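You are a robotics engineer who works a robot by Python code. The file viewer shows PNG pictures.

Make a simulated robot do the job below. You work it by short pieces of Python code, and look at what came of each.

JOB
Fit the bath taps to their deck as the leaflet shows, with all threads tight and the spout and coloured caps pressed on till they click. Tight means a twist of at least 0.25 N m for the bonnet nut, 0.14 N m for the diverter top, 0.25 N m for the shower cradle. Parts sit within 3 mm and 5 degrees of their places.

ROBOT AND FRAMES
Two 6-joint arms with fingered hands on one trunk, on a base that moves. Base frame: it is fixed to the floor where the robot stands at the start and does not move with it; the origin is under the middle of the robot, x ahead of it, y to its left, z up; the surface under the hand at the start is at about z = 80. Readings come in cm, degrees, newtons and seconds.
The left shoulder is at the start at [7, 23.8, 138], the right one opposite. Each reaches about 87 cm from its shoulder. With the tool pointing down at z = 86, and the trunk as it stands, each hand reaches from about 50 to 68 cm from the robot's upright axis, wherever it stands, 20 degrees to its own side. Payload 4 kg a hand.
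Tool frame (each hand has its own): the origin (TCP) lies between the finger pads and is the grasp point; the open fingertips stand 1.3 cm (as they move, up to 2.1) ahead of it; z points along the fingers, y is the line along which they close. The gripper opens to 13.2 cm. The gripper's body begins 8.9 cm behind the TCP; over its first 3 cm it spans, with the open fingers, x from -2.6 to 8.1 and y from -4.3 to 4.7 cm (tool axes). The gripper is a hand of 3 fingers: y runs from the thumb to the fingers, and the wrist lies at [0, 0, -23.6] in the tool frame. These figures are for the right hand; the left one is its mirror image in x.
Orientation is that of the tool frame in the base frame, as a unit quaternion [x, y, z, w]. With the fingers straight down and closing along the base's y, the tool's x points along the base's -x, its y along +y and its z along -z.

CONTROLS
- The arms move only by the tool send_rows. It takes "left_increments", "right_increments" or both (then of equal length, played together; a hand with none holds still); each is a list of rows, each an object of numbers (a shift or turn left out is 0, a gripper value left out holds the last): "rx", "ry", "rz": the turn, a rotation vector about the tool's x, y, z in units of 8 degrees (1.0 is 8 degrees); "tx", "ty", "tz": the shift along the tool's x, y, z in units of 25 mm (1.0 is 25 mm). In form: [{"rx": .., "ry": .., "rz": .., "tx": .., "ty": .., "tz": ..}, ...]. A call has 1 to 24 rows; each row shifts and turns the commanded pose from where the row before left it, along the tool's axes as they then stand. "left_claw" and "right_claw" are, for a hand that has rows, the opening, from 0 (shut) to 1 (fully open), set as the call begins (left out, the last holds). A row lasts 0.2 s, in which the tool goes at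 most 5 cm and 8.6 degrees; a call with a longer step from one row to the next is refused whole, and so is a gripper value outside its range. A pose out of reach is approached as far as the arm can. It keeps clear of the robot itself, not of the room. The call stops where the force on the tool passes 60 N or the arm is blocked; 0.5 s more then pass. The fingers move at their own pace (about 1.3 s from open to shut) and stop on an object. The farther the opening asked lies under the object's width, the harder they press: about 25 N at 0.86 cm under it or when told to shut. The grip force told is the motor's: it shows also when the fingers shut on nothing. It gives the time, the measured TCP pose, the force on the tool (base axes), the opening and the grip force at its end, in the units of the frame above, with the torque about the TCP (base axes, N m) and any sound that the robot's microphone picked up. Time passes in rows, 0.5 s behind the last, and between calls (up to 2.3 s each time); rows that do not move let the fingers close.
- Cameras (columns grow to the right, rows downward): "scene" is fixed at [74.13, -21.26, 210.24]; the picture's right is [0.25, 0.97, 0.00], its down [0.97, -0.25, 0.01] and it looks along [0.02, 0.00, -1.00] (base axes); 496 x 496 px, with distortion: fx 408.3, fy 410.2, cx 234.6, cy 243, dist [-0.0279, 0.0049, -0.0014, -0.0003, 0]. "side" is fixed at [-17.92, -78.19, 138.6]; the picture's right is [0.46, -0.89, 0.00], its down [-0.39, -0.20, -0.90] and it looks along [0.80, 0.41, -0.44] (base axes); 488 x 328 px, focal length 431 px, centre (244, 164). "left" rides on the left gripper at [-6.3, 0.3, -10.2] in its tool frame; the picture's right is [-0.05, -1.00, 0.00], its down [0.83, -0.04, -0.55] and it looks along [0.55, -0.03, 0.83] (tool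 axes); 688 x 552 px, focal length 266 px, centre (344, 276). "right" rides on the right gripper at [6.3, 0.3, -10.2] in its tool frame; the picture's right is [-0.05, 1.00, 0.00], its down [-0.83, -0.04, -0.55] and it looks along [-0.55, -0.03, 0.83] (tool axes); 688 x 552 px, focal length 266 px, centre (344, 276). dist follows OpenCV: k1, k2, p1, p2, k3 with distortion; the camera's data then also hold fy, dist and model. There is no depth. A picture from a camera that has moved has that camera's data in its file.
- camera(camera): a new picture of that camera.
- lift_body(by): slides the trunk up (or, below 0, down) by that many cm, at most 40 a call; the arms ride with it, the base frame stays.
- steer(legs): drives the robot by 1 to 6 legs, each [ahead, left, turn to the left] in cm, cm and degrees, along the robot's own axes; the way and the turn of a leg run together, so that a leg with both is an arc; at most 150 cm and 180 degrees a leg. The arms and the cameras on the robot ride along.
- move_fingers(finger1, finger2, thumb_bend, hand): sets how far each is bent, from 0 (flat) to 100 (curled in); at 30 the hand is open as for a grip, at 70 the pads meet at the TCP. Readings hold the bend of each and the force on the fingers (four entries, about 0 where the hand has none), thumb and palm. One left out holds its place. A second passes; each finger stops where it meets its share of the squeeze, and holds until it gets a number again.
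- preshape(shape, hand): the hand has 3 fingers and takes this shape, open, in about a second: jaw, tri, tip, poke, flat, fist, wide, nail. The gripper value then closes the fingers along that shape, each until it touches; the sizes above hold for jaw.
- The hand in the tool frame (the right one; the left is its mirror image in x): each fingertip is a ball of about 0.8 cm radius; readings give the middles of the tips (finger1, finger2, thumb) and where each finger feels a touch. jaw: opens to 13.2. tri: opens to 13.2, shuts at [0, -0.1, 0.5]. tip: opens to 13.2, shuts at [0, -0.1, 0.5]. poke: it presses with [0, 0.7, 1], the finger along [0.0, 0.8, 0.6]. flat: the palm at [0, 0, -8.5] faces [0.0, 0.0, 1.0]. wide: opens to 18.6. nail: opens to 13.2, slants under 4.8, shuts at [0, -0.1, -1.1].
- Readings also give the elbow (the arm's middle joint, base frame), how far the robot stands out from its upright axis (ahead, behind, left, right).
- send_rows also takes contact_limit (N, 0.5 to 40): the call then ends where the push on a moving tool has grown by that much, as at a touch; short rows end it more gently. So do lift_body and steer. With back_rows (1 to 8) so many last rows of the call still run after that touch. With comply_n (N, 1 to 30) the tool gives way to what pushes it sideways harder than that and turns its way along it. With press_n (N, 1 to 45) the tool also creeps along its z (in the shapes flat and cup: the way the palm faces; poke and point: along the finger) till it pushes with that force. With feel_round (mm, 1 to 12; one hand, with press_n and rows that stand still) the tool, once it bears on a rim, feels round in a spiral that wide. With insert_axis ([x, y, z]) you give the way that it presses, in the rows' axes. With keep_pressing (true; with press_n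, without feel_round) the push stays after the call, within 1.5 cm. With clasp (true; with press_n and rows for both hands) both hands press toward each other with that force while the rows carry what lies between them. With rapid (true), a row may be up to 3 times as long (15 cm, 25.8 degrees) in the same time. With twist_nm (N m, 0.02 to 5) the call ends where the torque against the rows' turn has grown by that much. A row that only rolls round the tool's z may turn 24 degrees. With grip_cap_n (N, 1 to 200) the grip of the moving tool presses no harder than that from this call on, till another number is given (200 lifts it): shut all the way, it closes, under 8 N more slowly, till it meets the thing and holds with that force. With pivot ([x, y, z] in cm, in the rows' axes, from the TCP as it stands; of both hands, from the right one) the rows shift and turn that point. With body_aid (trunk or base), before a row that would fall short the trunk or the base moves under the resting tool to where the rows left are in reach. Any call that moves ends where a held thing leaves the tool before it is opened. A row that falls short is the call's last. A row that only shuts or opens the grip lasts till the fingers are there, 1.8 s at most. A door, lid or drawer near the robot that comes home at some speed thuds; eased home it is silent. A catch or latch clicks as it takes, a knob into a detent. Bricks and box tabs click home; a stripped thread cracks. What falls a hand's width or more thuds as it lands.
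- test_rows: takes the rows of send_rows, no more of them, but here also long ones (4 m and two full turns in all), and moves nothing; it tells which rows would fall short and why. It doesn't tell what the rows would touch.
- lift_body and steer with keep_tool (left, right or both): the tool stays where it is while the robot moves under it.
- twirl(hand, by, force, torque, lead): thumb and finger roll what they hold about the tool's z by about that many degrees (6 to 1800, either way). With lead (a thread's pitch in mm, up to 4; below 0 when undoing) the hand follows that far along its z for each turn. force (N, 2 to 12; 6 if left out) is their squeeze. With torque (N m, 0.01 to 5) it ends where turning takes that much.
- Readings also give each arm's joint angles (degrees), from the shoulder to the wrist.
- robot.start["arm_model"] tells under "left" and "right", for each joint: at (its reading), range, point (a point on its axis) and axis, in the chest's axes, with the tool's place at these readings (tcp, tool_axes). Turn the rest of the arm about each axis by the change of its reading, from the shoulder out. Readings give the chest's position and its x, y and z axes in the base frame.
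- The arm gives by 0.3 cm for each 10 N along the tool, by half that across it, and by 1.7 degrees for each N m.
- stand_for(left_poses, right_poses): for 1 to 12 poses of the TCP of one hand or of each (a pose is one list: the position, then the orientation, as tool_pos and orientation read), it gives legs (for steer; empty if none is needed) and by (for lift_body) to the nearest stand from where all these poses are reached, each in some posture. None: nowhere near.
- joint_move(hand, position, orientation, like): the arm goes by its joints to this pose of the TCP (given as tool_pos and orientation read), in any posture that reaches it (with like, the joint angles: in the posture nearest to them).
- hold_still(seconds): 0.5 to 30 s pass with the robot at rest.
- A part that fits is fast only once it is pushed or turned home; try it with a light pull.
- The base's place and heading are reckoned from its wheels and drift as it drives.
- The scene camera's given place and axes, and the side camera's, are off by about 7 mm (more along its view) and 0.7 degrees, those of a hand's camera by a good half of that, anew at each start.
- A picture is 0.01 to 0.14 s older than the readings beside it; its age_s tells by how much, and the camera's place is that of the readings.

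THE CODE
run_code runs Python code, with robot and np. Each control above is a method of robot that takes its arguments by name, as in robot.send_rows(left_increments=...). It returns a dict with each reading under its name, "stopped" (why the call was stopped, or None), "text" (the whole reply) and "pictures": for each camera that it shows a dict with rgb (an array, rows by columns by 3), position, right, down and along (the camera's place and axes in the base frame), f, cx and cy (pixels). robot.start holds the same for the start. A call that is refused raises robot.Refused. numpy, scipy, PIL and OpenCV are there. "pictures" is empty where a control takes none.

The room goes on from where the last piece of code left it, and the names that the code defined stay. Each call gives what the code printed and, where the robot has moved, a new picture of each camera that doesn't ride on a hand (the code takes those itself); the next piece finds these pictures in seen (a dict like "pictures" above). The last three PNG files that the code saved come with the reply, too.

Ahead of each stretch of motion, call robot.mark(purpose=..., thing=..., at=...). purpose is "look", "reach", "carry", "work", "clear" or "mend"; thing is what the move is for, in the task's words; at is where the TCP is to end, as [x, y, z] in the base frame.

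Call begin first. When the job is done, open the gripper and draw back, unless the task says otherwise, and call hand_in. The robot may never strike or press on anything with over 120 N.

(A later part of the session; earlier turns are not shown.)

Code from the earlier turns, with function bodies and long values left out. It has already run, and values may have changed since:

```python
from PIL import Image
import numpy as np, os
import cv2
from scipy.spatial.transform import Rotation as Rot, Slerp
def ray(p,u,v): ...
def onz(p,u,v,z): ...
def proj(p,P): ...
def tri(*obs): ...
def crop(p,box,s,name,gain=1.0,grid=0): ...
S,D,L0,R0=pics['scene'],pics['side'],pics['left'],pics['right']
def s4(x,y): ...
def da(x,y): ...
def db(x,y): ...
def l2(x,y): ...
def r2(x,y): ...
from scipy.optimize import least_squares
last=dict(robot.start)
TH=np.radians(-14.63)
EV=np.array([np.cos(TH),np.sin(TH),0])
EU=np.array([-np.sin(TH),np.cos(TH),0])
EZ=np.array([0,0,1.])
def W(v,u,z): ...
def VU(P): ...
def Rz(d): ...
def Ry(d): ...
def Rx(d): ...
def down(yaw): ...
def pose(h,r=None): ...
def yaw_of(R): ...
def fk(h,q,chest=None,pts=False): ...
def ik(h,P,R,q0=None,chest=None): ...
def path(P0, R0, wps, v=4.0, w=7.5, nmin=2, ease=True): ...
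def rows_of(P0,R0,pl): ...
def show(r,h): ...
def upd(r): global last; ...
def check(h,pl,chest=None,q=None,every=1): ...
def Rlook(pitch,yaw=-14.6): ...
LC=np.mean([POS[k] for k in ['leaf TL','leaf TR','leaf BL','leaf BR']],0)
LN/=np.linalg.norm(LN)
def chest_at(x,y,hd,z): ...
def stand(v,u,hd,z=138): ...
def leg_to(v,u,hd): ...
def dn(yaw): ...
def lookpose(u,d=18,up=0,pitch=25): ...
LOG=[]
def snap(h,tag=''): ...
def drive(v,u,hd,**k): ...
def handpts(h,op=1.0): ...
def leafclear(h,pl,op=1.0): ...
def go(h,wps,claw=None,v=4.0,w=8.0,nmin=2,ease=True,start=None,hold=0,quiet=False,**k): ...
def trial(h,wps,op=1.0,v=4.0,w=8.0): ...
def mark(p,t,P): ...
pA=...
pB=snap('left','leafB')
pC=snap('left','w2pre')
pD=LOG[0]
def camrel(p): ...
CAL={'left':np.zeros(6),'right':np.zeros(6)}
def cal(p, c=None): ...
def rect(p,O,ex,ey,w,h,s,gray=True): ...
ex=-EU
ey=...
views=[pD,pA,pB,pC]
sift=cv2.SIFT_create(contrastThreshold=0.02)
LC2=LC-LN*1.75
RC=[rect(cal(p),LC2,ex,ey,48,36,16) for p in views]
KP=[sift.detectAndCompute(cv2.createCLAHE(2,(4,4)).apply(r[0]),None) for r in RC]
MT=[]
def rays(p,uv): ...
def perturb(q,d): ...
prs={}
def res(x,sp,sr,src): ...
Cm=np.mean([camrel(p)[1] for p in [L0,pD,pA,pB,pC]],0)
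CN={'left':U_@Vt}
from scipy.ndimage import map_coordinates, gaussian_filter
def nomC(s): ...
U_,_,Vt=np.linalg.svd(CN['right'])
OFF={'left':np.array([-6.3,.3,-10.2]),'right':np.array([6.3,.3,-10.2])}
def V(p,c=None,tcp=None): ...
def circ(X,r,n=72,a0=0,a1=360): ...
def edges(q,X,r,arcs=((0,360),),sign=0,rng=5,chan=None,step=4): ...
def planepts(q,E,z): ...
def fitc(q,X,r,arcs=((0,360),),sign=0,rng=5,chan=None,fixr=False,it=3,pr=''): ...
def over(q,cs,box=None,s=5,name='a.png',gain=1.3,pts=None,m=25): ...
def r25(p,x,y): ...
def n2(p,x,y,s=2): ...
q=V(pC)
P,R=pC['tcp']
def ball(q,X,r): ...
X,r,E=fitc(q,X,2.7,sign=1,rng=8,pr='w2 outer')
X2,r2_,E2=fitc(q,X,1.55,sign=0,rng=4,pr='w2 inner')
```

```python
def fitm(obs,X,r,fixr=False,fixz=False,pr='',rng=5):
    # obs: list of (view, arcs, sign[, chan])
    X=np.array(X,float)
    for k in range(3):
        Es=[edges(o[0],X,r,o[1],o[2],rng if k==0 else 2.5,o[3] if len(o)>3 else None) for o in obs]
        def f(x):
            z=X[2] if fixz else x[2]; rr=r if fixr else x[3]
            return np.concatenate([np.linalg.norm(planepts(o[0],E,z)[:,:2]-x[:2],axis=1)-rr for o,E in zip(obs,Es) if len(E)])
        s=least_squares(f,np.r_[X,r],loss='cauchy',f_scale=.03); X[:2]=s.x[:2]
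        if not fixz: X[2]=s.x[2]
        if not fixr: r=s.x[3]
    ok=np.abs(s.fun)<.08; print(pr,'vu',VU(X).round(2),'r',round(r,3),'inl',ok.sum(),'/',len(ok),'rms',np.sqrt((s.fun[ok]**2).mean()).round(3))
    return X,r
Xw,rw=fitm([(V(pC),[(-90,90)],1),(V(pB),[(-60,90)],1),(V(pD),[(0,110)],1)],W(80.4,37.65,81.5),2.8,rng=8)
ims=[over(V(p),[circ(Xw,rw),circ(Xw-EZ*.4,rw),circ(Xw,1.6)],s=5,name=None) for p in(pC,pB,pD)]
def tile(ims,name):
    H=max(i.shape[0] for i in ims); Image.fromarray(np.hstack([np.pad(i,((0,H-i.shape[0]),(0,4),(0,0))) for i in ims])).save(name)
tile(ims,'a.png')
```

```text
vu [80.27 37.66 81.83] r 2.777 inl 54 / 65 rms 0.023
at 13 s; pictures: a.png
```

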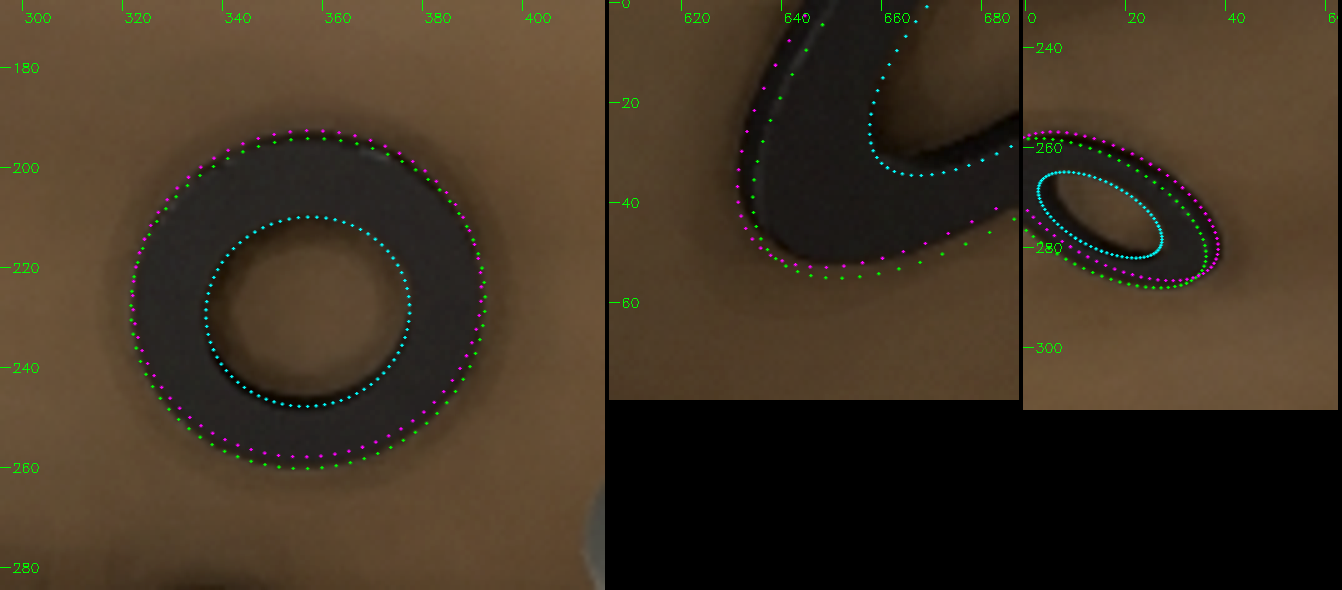

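```python
EST={h:[pose(h)[0],pose(h)[1],0.08**2] for h in('left','right')}
def est(h): return EST[h][0].copy(),EST[h][1]
def fuse(h,P,var=0.08**2):
    k=EST[h][2]/(EST[h][2]+var); EST[h][0]=EST[h][0]+k*(P-EST[h][0]); EST[h][2]*=(1-k)
def reset(h=None):
    for x in([h] if h else('left','right')): EST[x]=[pose(x)[0],pose(x)[1],0.08**2]
_lastfuse={}
def snap(h,tag=''):
    r=robot.camera(camera=h); upd(r); p=r['pictures'][h]; p['tag']=tag; p['cam']=h
    if h in('left','right'):
        R=pose(h)[1]; p['raw']=pose(h)
        if _lastfuse.get(h)!=tuple(p['position']):
            fuse(h,p['position']-R.apply(OFF[h])); _lastfuse[h]=tuple(p['position'])
        p['tcp']=est(h); p['tips']=np.array(last[h+'_fingertips'])
    p['base']=list(last['robot x, y, heading']); LOG.append(p); return p
def go(h,wps,claw=None,v=4.0,w=8.0,nmin=2,ease=True,hold=0,**k):
    P0,R0=est(h)
    pl=path(P0,R0,wps,v,w,nmin,ease); rows=rows_of(P0,R0,pl)+[{'tz':0.0}]*hold
    for i in range(0,len(rows),24):
        a={h+'_increments':rows[i:i+24]}
        if claw is not None and i==0: a[h+'_claw']=float(claw)
        r=upd(robot.send_rows(**a,**k))
        if r['stopped']: break
    P,R=pose(h); T_=np.array(wps[-1][0],float); e=P-T_
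    if r['stopped'] or 'press_n' in k or 'comply_n' in k or np.linalg.norm(e)>.4: reset(h)
    else:
        L_=np.linalg.norm(T_-P0)+.2*np.degrees((R0.inv()*wps[-1][1]).magnitude())
        EST[h]=[T_.copy(),R,EST[h][2]+(min(.1,.01+.005*L_))**2]; fuse(h,P)
    show(r,h); print('   rows',len(rows),'err',e.round(2),np.degrees((R*wps[-1][1].inv()).as_rotvec()).round(2))
    return r
def still(h,n=3,claw=None,**k):
    a={h+'_increments':[{'tz':0.0}]*n}
    if claw is not None: a[h+'_claw']=float(claw)
    r=upd(robot.send_rows(**a,**k))
    if 'press_n' in k or r['stopped']: reset(h)
    show(r,h); print('   tips',r[h+'_fingertips'],'ff',r[h+'_finger forces']); return r
def trial(h,wps,op=1.0,v=4.0,w=8.0):
    P0,R0=est(h); pl=path(P0,R0,wps,v,w); rows=rows_of(P0,R0,pl)
    t=robot.test_rows(**{h+'_increments':rows[:24]})['text'].split('\n')[0]
    print('rows',len(rows),'leaflet clearance',round(leafclear(h,pl,op),1),t); return 'every row' in t
def drive(v,u,hd,**k):
    r=upd(robot.steer(legs=[leg_to(v,u,hd)],**k)); x,y,h=r['robot x, y, heading']; reset()
    print('base',VU(np.array([x,y,0]))[:2],round(h-np.degrees(TH),2),r['stopped'],r['chest position']); return r
def lift(by,**k):
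    r=upd(robot.lift_body(by=by,**k)); reset(); print('chest',r['chest position'],r['stopped'],'L',VU(pose('left')[0]),'R',VU(pose('right')[0])); return r
LC=LC2+0.0
EST['left'][0]=pC['tcp'][0].copy()
G=W(80.28,37.66,82.8)-dn(-180).apply([0,.05,0])
mark('reach','washer',G)
wps=[(G+EZ*3,dn(-180)),(G,dn(-180))]
if trial('left',wps,.5):
    go('left',wps,v=2.5)
    p1=snap('left','w2low')
    still('left',4,press_n=3)
    p2=snap('left','w2touch')
    tile([over(V(p),[circ(Xw,rw),circ(Xw,1.6)],box=(200,170,480,370),s=3,name=None) for p in(p1,p2)],'a.png')
```

```text
rows 4 leaflet clearance 2.8 every row is in reach
t=14.4 stop=None left P=[87.2  16.17 82.86] vu=[80.289 37.67  82.86 ] yaw=165.5 z=[ 0.  0. -1.] F=[0.1, 0.2, 0.1] M=[-0.01, -0.03, 0.01] w=6.87 g=0.0 q=[20.2, 39.9, 0.0, 48.5, 38.1, -77.4, -96.0]
    left joints allow a turn about the tool's z of: [70.0, -260.0]
   rows 5 err [-0.   -0.04  0.06] [0.   0.   0.15]
t=15.4 stop=None left P=[87.13 16.15 82.61] vu=[80.226 37.633 82.61 ] yaw=165.5 z=[ 0.002  0.004 -1.   ] F=[-0.5, -0.1, 2.5] M=[0.13, -0.05, 0.03] w=6.84 g=0.0 q=[20.4, 39.7, 0.0, 47.9, 37.6, -76.9, -96.1]
    left joints allow a turn about the tool's z of: [70.0, -260.0]
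   tips [[-1.24, 4.18, 0.33], [1.17, 4.17, 0.27], [0.02, -4.34, 0.22]] ff [0.1, 0.1, 0.0, 0.0, 2.7, 0.1]
at 15 s; pictures: scene, side, a.png
```

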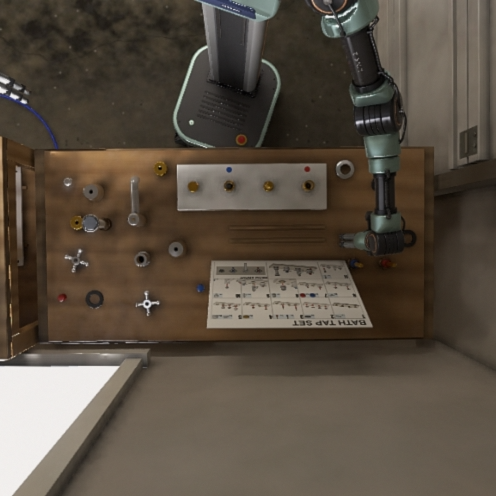

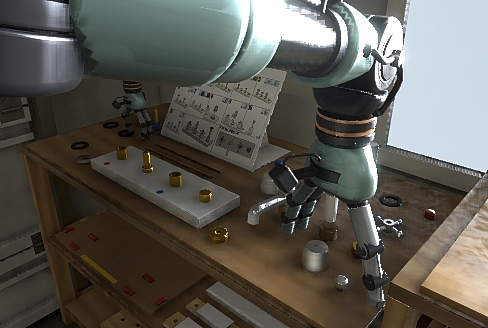

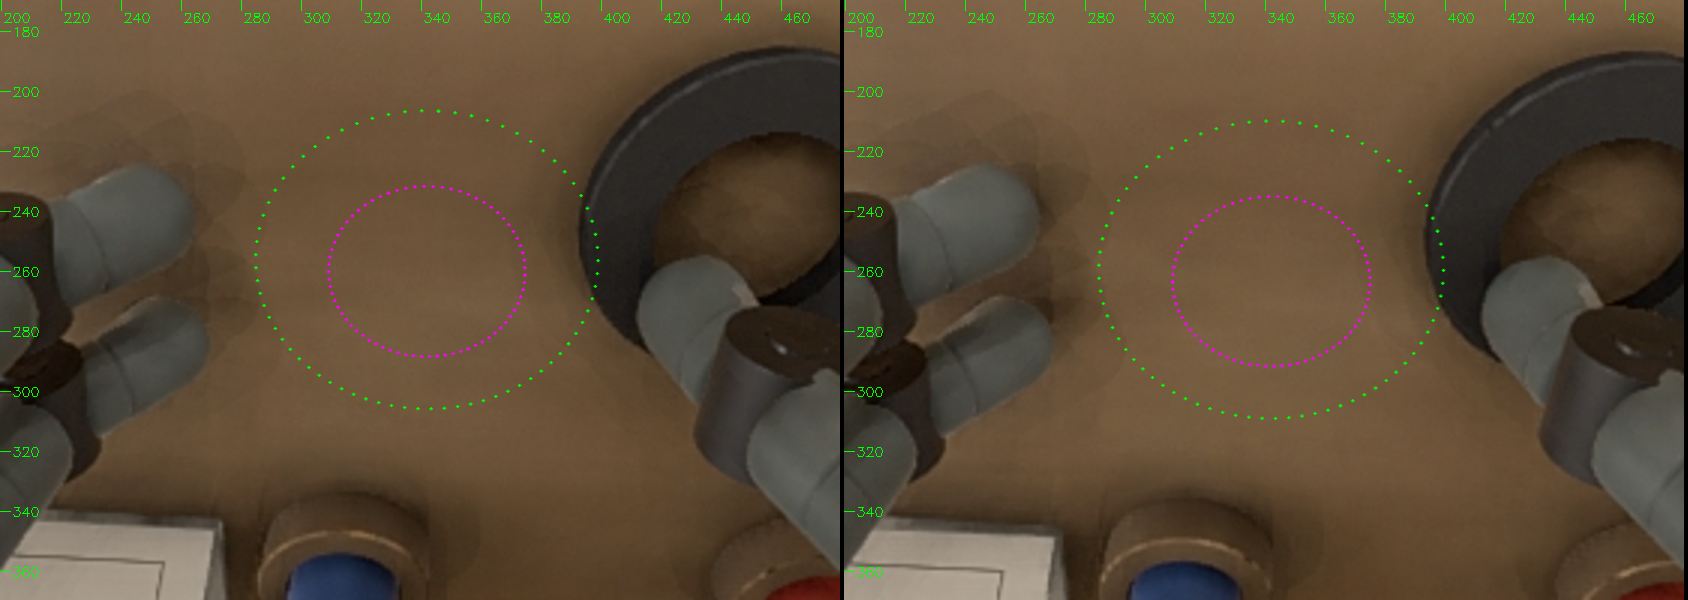

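```python
crop(p1,(0,0,688,552),2,'a.png',1.3,50)
tile([crop(D,(60,80,200,180),6,None,1.5,20),crop(seen['side'],(60,80,200,180),6,None,1.5,20)],'b.png')
tile([crop(S,(320,150,440,290),6,None,1.5,20),crop(seen['scene'],(320,150,440,290),6,None,1.5,20)],'c.png')
print(last['text'])
```

```text
time: 15.4
left_tool_pos: [87.13, 16.15, 82.61]
left_orientation: [0.992, -0.126, 0.001, -0.002]
left_contact_force: [-0.5, -0.1, 2.5]
left_mean force: [-0.1, 0.1, 1.62]
left_moment: [0.13, -0.05, 0.03]
left_gripper_width: 6.84
left_finger_force: 0.0
left_shape: nail
left_bend: [50.0, 50.0, 46.0]
left_finger forces: [0.1, 0.1, 0.0, 0.0, 2.7, 0.1]
left_fingertips: [[-1.24, 4.18, 0.33], [1.17, 4.17, 0.27], [0.02, -4.34, 0.22]]
left_touch: [-, -, [0.18, -4.16, 0.92]]
left_joint angles: [20.4, 39.7, 0.0, 47.9, 37.6, -76.9, -96.1]
left_elbow: [57.0, 18.81, 116.12]
right_tool_pos: [22.7, -68.39, 106.26]
right_orientation: [0.297, 0.955, 0.002, -0.002]
right_contact_force: [-0.5, 0.6, 0.2]
right_mean force: [-0.07, -0.02, -0.12]
right_moment: [0.01, 0.0, 0.03]
right_gripper_width: 13.17
right_finger_force: 0.0
right_shape: jaw
right_bend: [30.0, 30.0, 30.0]
right_finger forces: [0.0, 0.1, 0.0, 0.1, 0.0, 0.0]
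right_fingertips: [[1.15, 7.34, 0.44], [-1.14, 7.39, 0.51], [0.05, -7.49, 0.35]]
right_joint angles: [-14.8, 91.9, 0.0, 111.6, 86.3, -75.7, -67.7]
right_elbow: [-6.43, -58.93, 138.03]
left joints allow a turn about the tool's z of: [70.0, -260.0]
trunk travel left (down, up): [-82.5, 11.5]
robot x, y, heading: [16.55, -7.43, -34.5]
stands out: [49.9, 25.8, 66.8, 62.2]
chest position: [16.88, -7.51, 137.85]
chest axes: [[0.8244, -0.566, -0.0016], [0.566, 0.8244, 0.0005], [0.0011, -0.0013, 1.0]]
at 15 s; pictures: a.png, b.png, c.png
```

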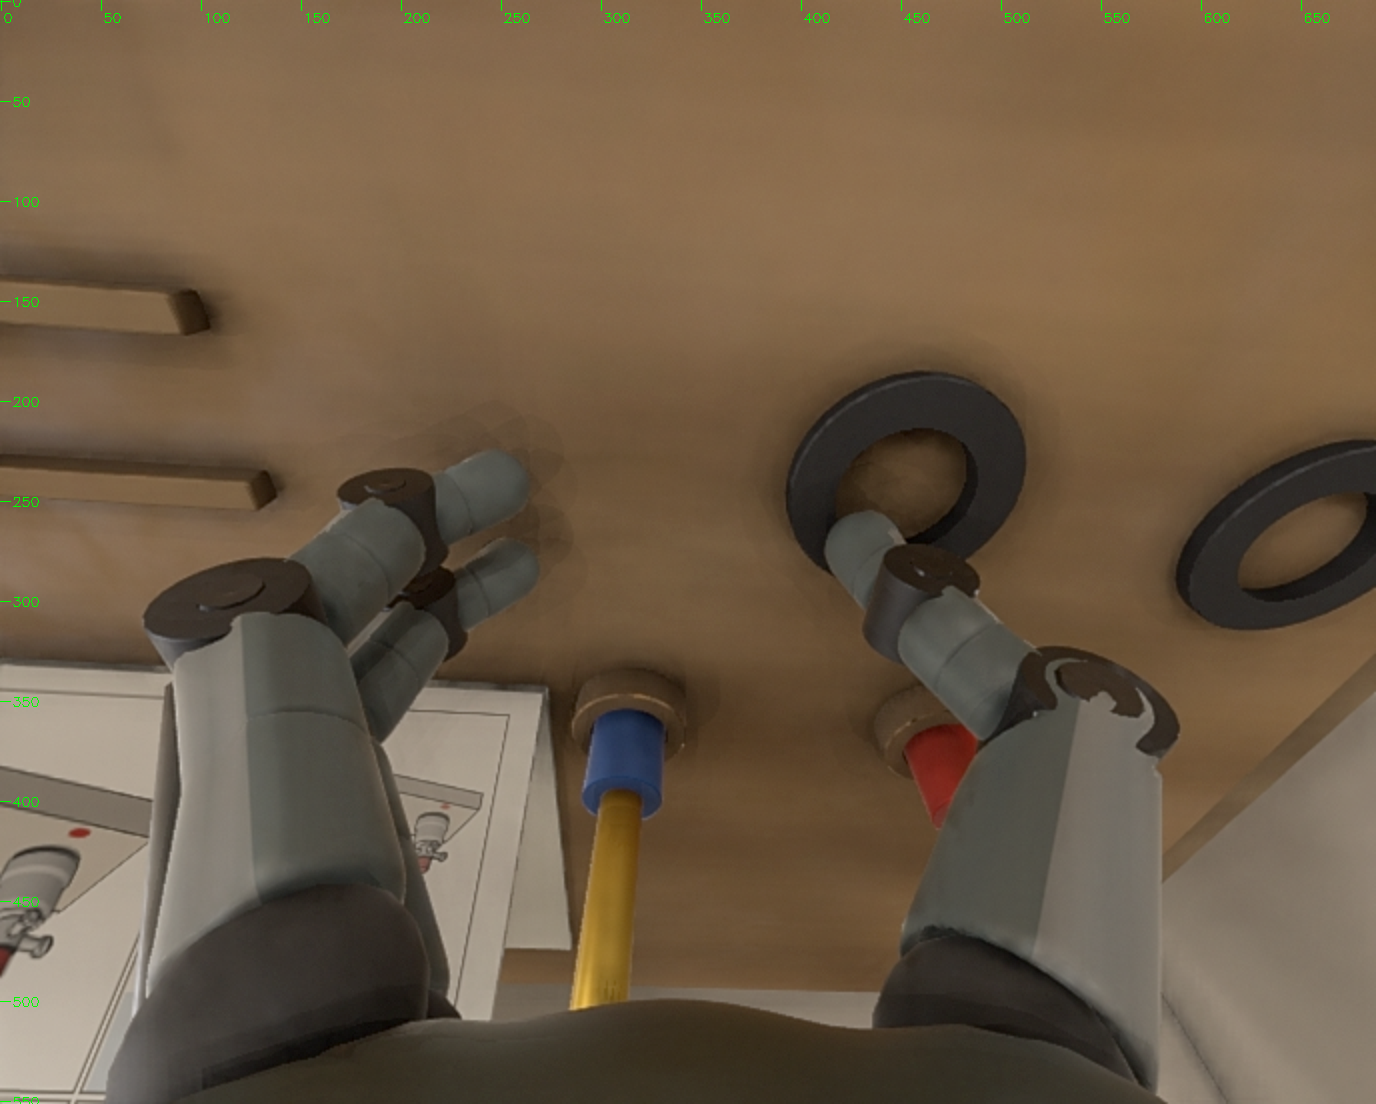

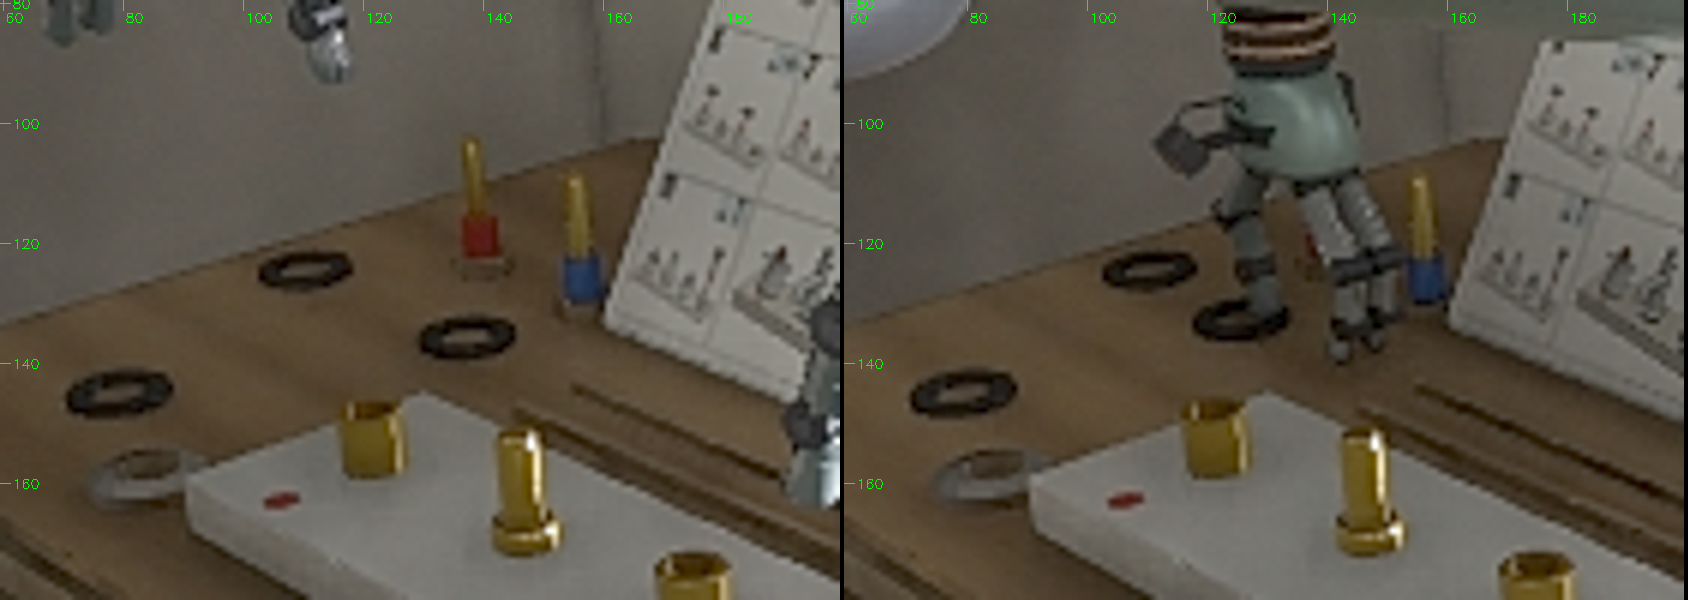

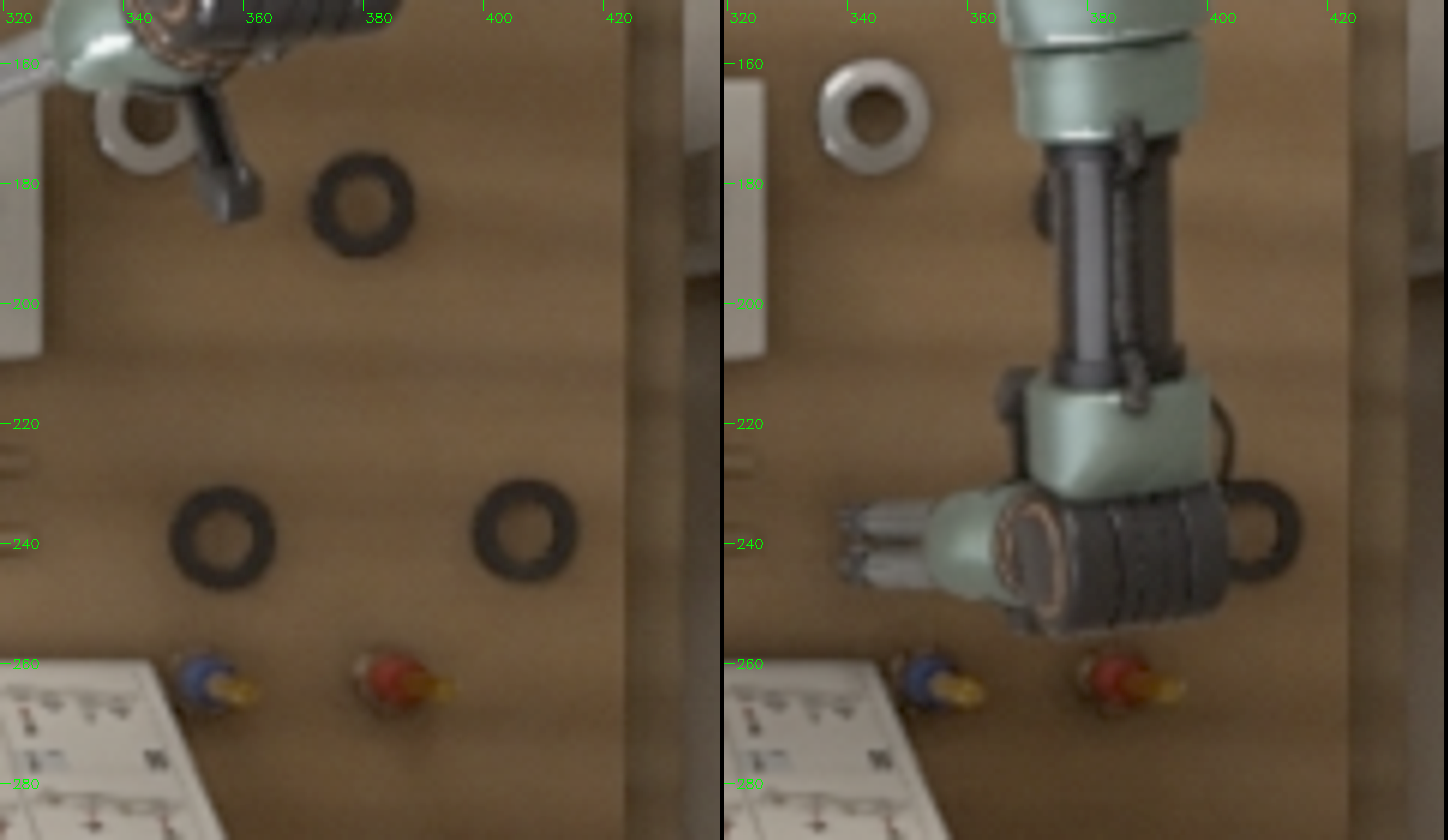

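```python
q=V(p2); X=onz(q,455,243,81.65)
Xw,rw=fitm([(q,[(10,100)],1)],X,2.78,fixz=True,rng=8,pr='outer top far')
Xb,rb=fitm([(q,[(150,290)],1)],X-EZ*.55,2.78,fixz=True,rng=8,pr='outer bottom near')
Xi,ri=fitm([(q,[(170,260)],-1)],X,1.6,fixz=True,rng=6,pr='inner top near')
def ringfit(q,X,r,t,ri=None,rng=6,skip=None,pr='',fixr=False,fixt=True):
    # flat ring with top at X[2], thickness t: silhouette = top edge on the far side, bottom edge on the near side
    X=np.array(X,float); d=VU(X-q['position']); a=np.degrees(np.arctan2(d[1],d[0]))
    def arcs(a0,a1):
        return [(x,x+12) for x in np.arange(a0,a1-1,12) if not(skip and any(abs((x+6-c+180)%360-180)<w_ for c,w_ in skip))]
    for k in range(3):
        g=rng if k==0 else 2.5
        Q1=planepts(q,edges(q,X,r,arcs(a-84,a+84),1,g),X[2]); Q2=planepts(q,edges(q,X-EZ*t,r,arcs(a+96,a+264),1,g),X[2]-t); Q=np.vstack([Q1,Q2])
        s=least_squares(lambda x:np.linalg.norm(Q[:,:2]-x[:2],axis=1)-(r if fixr else x[2]),[X[0],X[1],r],loss='cauchy',f_scale=.03); X[:2]=s.x[:2]; r=r if fixr else s.x[2]
    ok=np.abs(s.fun)<.06; print(pr,'vu',VU(X).round(2),'r',round(r,3),'inl',ok.sum(),'/',len(ok),'rms',np.sqrt((s.fun[ok]**2).mean()).round(3))
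    return X,r
for t in(.5,.6): Xw,rw=ringfit(q,X,2.78,t,skip=[(-10,45)])
over(q,[circ(Xw,rw),circ(Xw-EZ*.6,rw),circ(Xw,1.6),circ(Xw-EZ*.6,1.6)],s=6)
```

```text
outer top far vu [79.17 43.01 81.65] r 2.667 inl 14 / 14 rms 0.007
outer bottom near vu [79.19 42.94 81.1 ] r 2.807 inl 35 / 35 rms 0.008
inner top near vu [79.61 42.74 81.65] r 1.734 inl 11 / 12 rms 0.023
 vu [79.15 42.9  81.65] r 2.776 inl 59 / 59 rms 0.011
 vu [79.16 42.92 81.65] r 2.762 inl 58 / 59 rms 0.015
at 15 s; pictures: a.png
```

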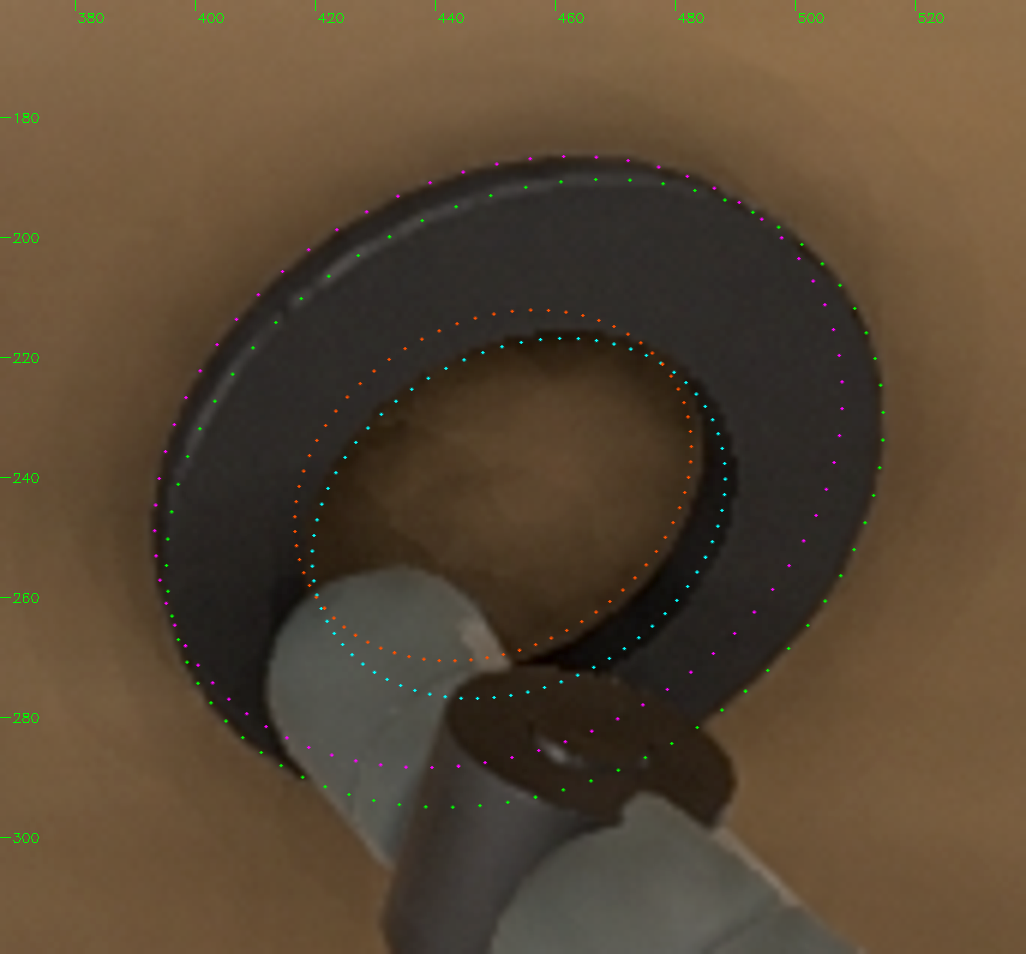

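```python
Rg=dn(-180); P0=est('left')[0]
G=W(79.15,42.9,82.6)-Rg.apply([0,.05,0])
mark('mend','washer',G)
wps=[(P0+EZ*1.2+(G-P0)*.08,Rg),(G+EZ*1.2-(G-P0)*.08,Rg),(G,Rg)]
if trial('left',wps,.5,v=1.5):
    go('left',wps,v=1.5)
    still('left',4,press_n=3)
    p2=snap('left','w2touch')
    X,r=ringfit(V(p2),Xw,2.77,.5)
    over(V(p2),[circ(X,r),circ(X,1.68)],box=(200,170,480,370),s=4)
```

```text
rows 6 leaflet clearance 2.9 every row is in reach
t=17.0 stop=None left P=[87.46 21.56 82.4 ] vu=[79.179 42.951 82.4  ] yaw=165.4 z=[-0.002  0.    -1.   ] F=[-0.6, 1.2, 0.3] M=[0.02, 0.01, -0.01] w=6.84 g=0.1 q=[21.3, 43.7, 0.0, 40.0, 42.2, -73.7, -103.5]
    left joints allow a turn about the tool's z of: [60.0, -270.0]
   rows 6 err [ 0.03 -0.01 -0.2 ] [0.01 0.11 0.04]
t=18.1 stop=None left P=[87.45 21.52 82.35] vu=[79.179 42.91  82.35 ] yaw=165.4 z=[-0.002 -0.002 -1.   ] F=[-1.3, 0.8, 4.5] M=[-0.19, 0.04, -0.05] w=6.84 g=0.0 q=[21.7, 43.5, 0.0, 39.3, 42.1, -73.4, -104.0]
    left joints allow a turn about the tool's z of: [60.0, -270.0]
   tips [[-1.24, 4.18, 0.33], [1.17, 4.17, 0.27], [0.02, -4.34, 0.22]] ff [2.3, 2.4, 0.1, 0.1, 0.1, 0.0]
 vu [79.25 42.91 81.65] r 2.785 inl 82 / 83 rms 0.012
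at 18 s; pictures: scene, side, a.png
```

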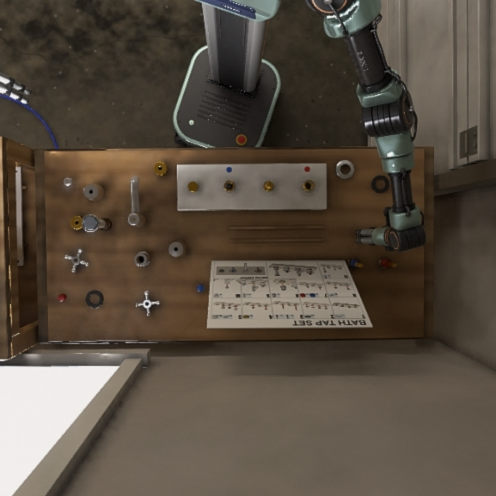

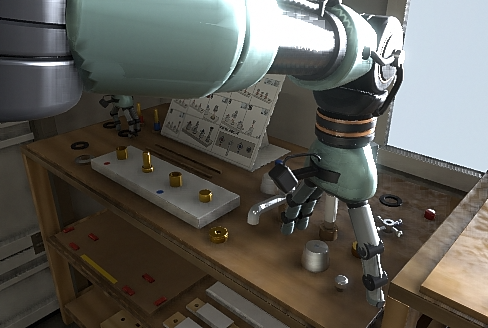

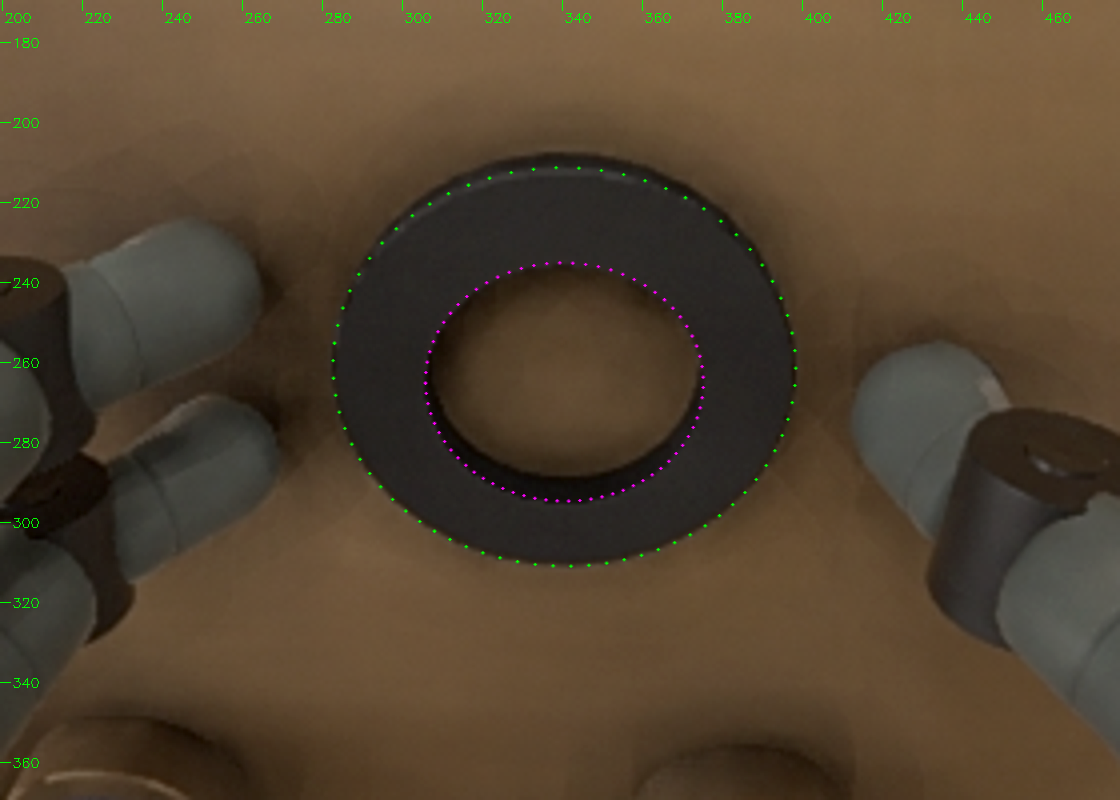

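```python
mark('reach','washer',est('left')[0])
r=still('left',5,claw=0,press_n=3,grip_cap_n=5); print([l for l in r['text'].split('\n') if 'touch' in l])
p3=snap('left','w2grip')
P0=est('left')[0]; mark('carry','washer',P0+EZ*2.4)
go('left',[(P0+EZ*2.4,Rg)],v=.8,ease=False); print(last['left_fingertips'],last['left_finger forces'])
p4=snap('left','w2lift')
tile([crop(p,(220,170,460,370),3.5,None,1.3,20) for p in(p3,p4)],'a.png')
```

```text
t=22.2 stop=None left P=[87.46 21.6  81.63] vu=[79.169 42.99  81.63 ] yaw=165.4 z=[-0.002  0.    -1.   ] F=[0.2, 0.1, -0.6] M=[0.03, -0.03, -0.02] w=0.01 g=5.3 q=[23.1, 42.7, 0.0, 36.5, 41.1, -72.1, -105.1]
    left joints allow a turn about the tool's z of: [60.0, -270.0]
   tips [[-1.25, 0.31, -1.1], [1.24, 0.36, -1.15], [-0.03, -0.63, -1.33]] ff [0.0, 0.1, 0.0, 0.1, 0.0, 0.0]
[]
t=23.3 stop=None left P=[87.46 21.52 83.99] vu=[79.189 42.913 83.99 ] yaw=165.4 z=[ 0.     0.002 -1.   ] F=[-0.8, -0.6, -0.8] M=[0.0, 0.01, 0.04] w=0.01 g=4.6 q=[18.5, 45.4, 0.0, 45.7, 44.1, -76.4, -100.9]
    left joints allow a turn about the tool's z of: [70.0, -270.0]
   rows 4 err [-0.07 -0.05 -0.01] [ 0.11 -0.01  0.04]
[[-1.25, 0.31, -1.1], [1.24, 0.36, -1.15], [-0.03, -0.63, -1.33]] [0.1, 0.0, 0.1, 0.0, 0.0, 0.1]
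at 23 s; pictures: scene, side, a.png
```

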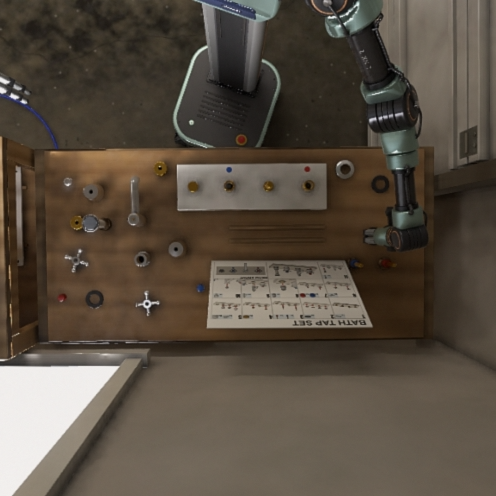

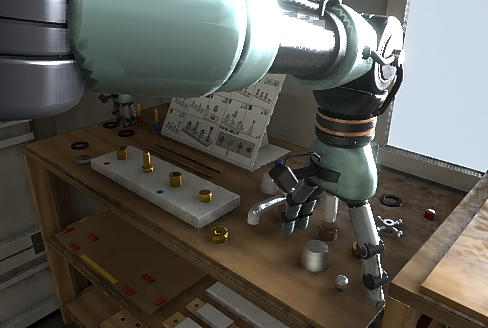

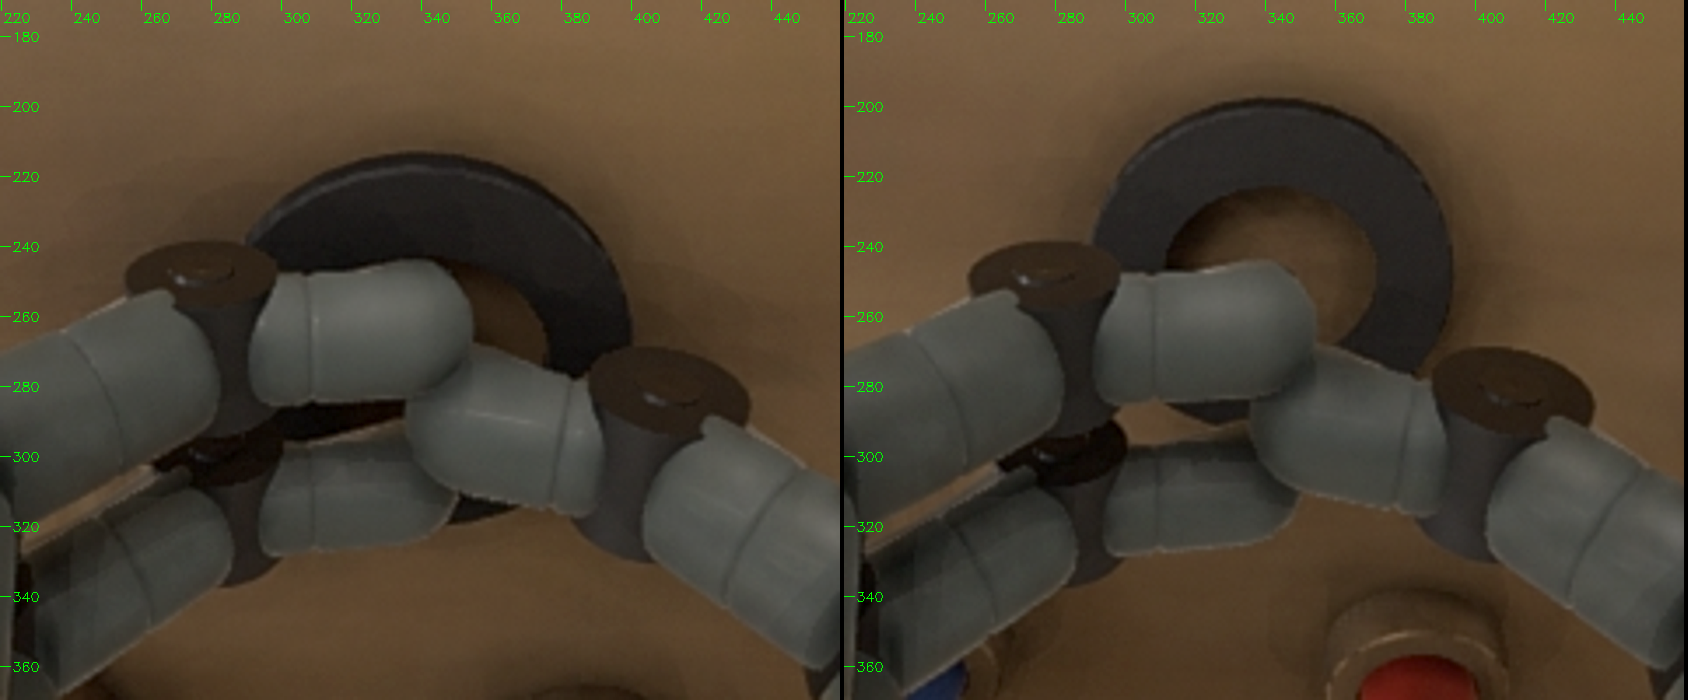

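```python
Xw,rw=ringfit(V(p4),W(79.2,42.9,81.72),2.77,.5,skip=[(0,100)],fixr=True)
G=Xw*[1,1,0]+EZ*82.9-Rg.apply([0,.05,0])
mark('mend','washer',G)
r=upd(robot.preshape(shape='jaw',hand='left')); print(r['left_fingertips'],r['left_gripper_width'])
r=still('left',2,claw=6.3/13.2)
p5=snap('left','w2jaw'); Xw,rw=ringfit(V(p5),Xw,2.77,.5)
over(V(p5),[circ(Xw,rw)],box=(160,170,520,400),s=3.5)
```

```text
Traceback (most recent call last):
  File "code21", line 2, in <module>
    Xw,rw=ringfit(V(p4),W(79.2,42.9,81.72),2.77,.5,skip=[(0,100)],fixr=True)
          ~~~~~~~^^^^^^^^^^^^^^^^^^^^^^^^^^^^^^^^^^^^^^^^^^^^^^^^^^^^^^^^^^^
  File "code18", line 13, in ringfit
    Q1=planepts(q,edges(q,X,r,arcs(a-84,a+84),1,g),X[2]); Q2=planepts(q,edges(q,X-EZ*t,r,arcs(a+96,a+264),1,g),X[2]-t); Q=np.vstack([Q1,Q2])
  File "code14", line 31, in planepts
    d=rays(q,E); return q['position']+d*((z-q['position'][2])/d[:,2])[:,None]
  File "code13", line 20, in rays
    uv=np.atleast_2d(uv); d=p['along']+np.outer((uv[:,0]-p['cx'])/p['f'],p['right'])+np.outer((uv[:,1]-p['cy'])/p['f'],p['down']); return d
                                                 ~~^^^^^
IndexError: index 0 is out of bounds for axis 1 with size 0
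at 23 s; pictures: none, as the robot has not moved
```

```python
def planepts(q,E,z):
    if len(E)==0: return np.zeros((0,3))
    d=rays(q,E); return q['position']+d*((z-q['position'][2])/d[:,2])[:,None]
Xw,rw=ringfit(V(p4),W(79.2,42.9,81.72),2.77,.5,skip=[(0,100)],fixr=True)
G=Xw*[1,1,0]+EZ*82.9-Rg.apply([0,.05,0])
mark('mend','washer',G)
r=upd(robot.preshape(shape='jaw',hand='left')); print(r['left_fingertips'],r['left_gripper_width'])
r=go('left',[(G+EZ*.5,Rg)],claw=6.3/13.2,v=.4); print(r['left_fingertips'])
p5=snap('left','w2jaw'); Xw,rw=ringfit(V(p5),Xw,2.77,.5)
over(V(p5),[circ(Xw,rw)],box=(160,170,520,400),s=3.5)
```

```text
vu [79.31 43.01 81.72] r 2.77 inl 37 / 41 rms 0.013
[[-1.14, 6.8, 0.74], [1.19, 6.76, 0.8], [-0.02, -7.32, 0.5]] 13.05
t=25.3 stop=None left P=[87.66 21.66 83.48] vu=[79.347 43.099 83.48 ] yaw=165.4 z=[-0.002  0.    -1.   ] F=[0.4, 0.2, 0.0] M=[-0.04, -0.03, -0.01] w=8.07 g=0.1 q=[20.4, 44.7, 0.0, 42.4, 43.1, -75.2, -102.7]
    left joints allow a turn about the tool's z of: [70.0, -270.0]
   rows 3 err [0.05 0.03 0.08] [0.01 0.11 0.04]
[[-1.16, 4.44, 0.48], [1.17, 4.41, 0.51], [0.0, -5.09, 0.37]]
 vu [79.23 42.9  81.72] r 2.76 inl 81 / 84 rms 0.01
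at 25 s; pictures: scene, side, a.png
```

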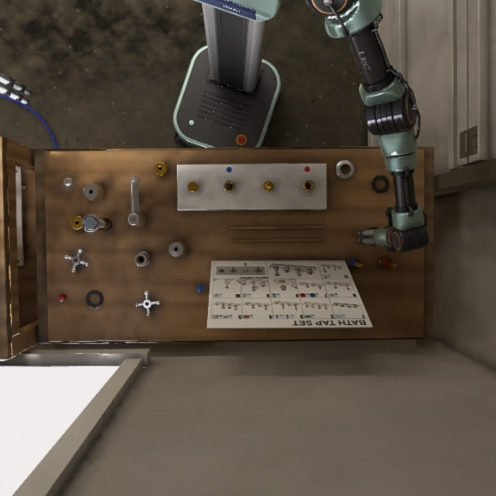

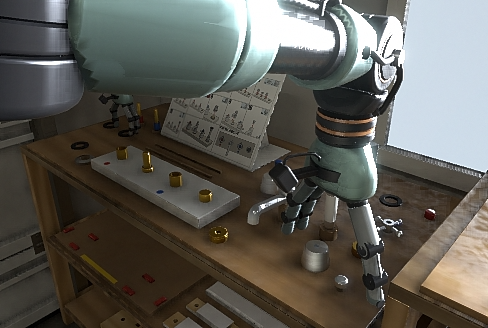

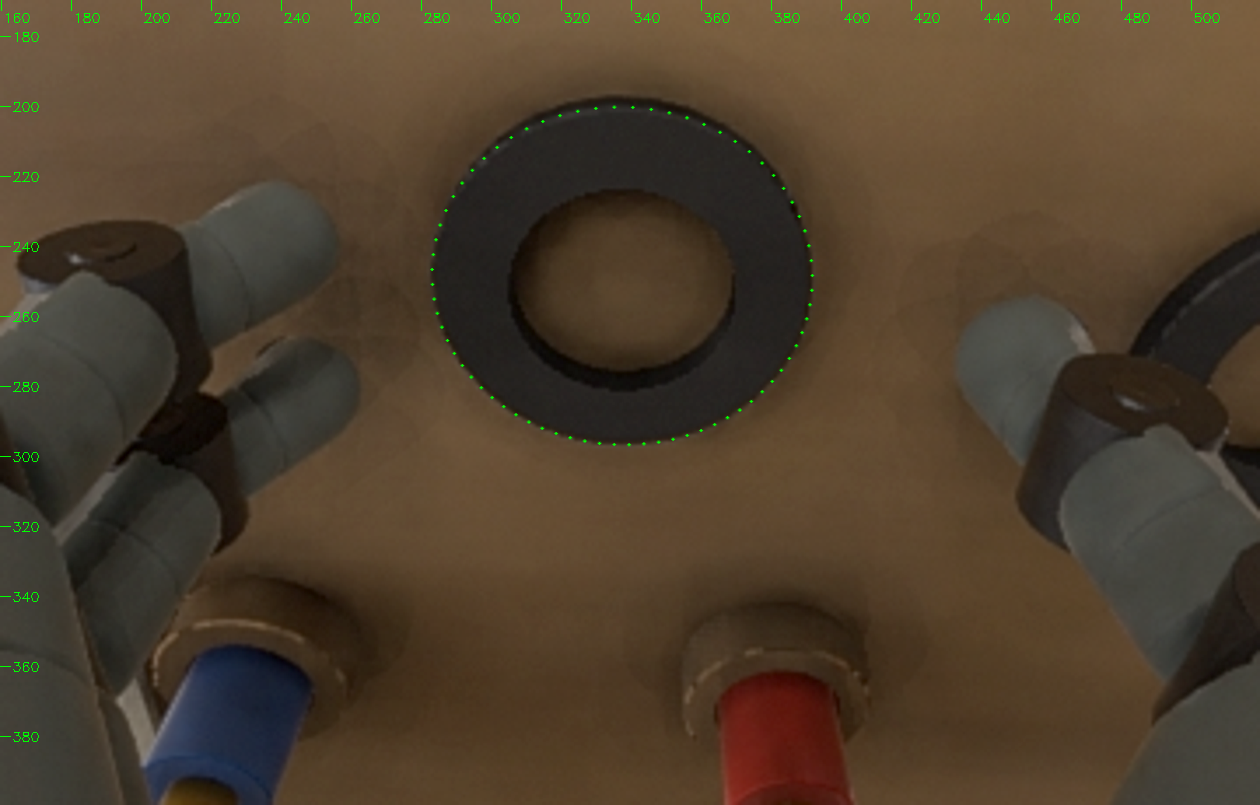

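```python
Rw=dn(-180)*Rx(-1.0)
G=Xw*[1,1,0]+EZ*82.7-Rw.apply([0,.05,0])
mark('mend','washer',G)
r=go('left',[(G,Rw)],claw=6.3/13.2,v=.4,grip_cap_n=10); print(r['left_fingertips'])
r=still('left',3,press_n=3)
p5=snap('left','w2jaw'); Xw,rw=ringfit(V(p5),Xw,2.77,.5); print('in tool',est('left')[1].inv().apply(Xw-est('left')[0]))
over(V(p5),[circ(Xw,rw)],box=(200,170,480,370),s=4)
```

```text
t=26.4 stop=None left P=[87.52 21.61 82.7 ] vu=[79.224 43.015 82.7  ] yaw=165.4 z=[-0.007 -0.023 -1.   ] F=[0.5, 0.2, -0.4] M=[-0.03, -0.04, -0.01] w=6.29 g=0.1 q=[21.3, 44.2, 0.0, 39.7, 43.9, -74.0, -104.5]
    left joints allow a turn about the tool's z of: [60.0, -270.0]
   rows 3 err [0.01 0.07 0.  ] [-0.37  0.15  0.04]
[[-1.14, 3.88, 0.48], [1.18, 3.86, 0.47], [-0.03, -4.14, 0.38]]
t=27.3 stop=None left P=[87.51 21.64 82.7 ] vu=[79.207 43.041 82.7  ] yaw=165.4 z=[-0.002 -0.018 -1.   ] F=[-1.3, 0.5, 4.2] M=[0.14, -0.02, 0.05] w=6.22 g=0.1 q=[21.9, 44.0, 0.0, 38.8, 43.3, -73.6, -104.8]
    left joints allow a turn about the tool's z of: [60.0, -270.0]
   tips [[-1.14, 3.88, 0.48], [1.18, 3.86, 0.47], [0.01, -4.06, 0.39]] ff [0.0, 0.1, 0.0, 0.0, 3.8, 0.0]
 vu [79.25 42.86 81.72] r 2.761 inl 76 / 79 rms 0.017
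in tool [0.034 0.103 0.907]
at 27 s; pictures: scene, side, a.png
```

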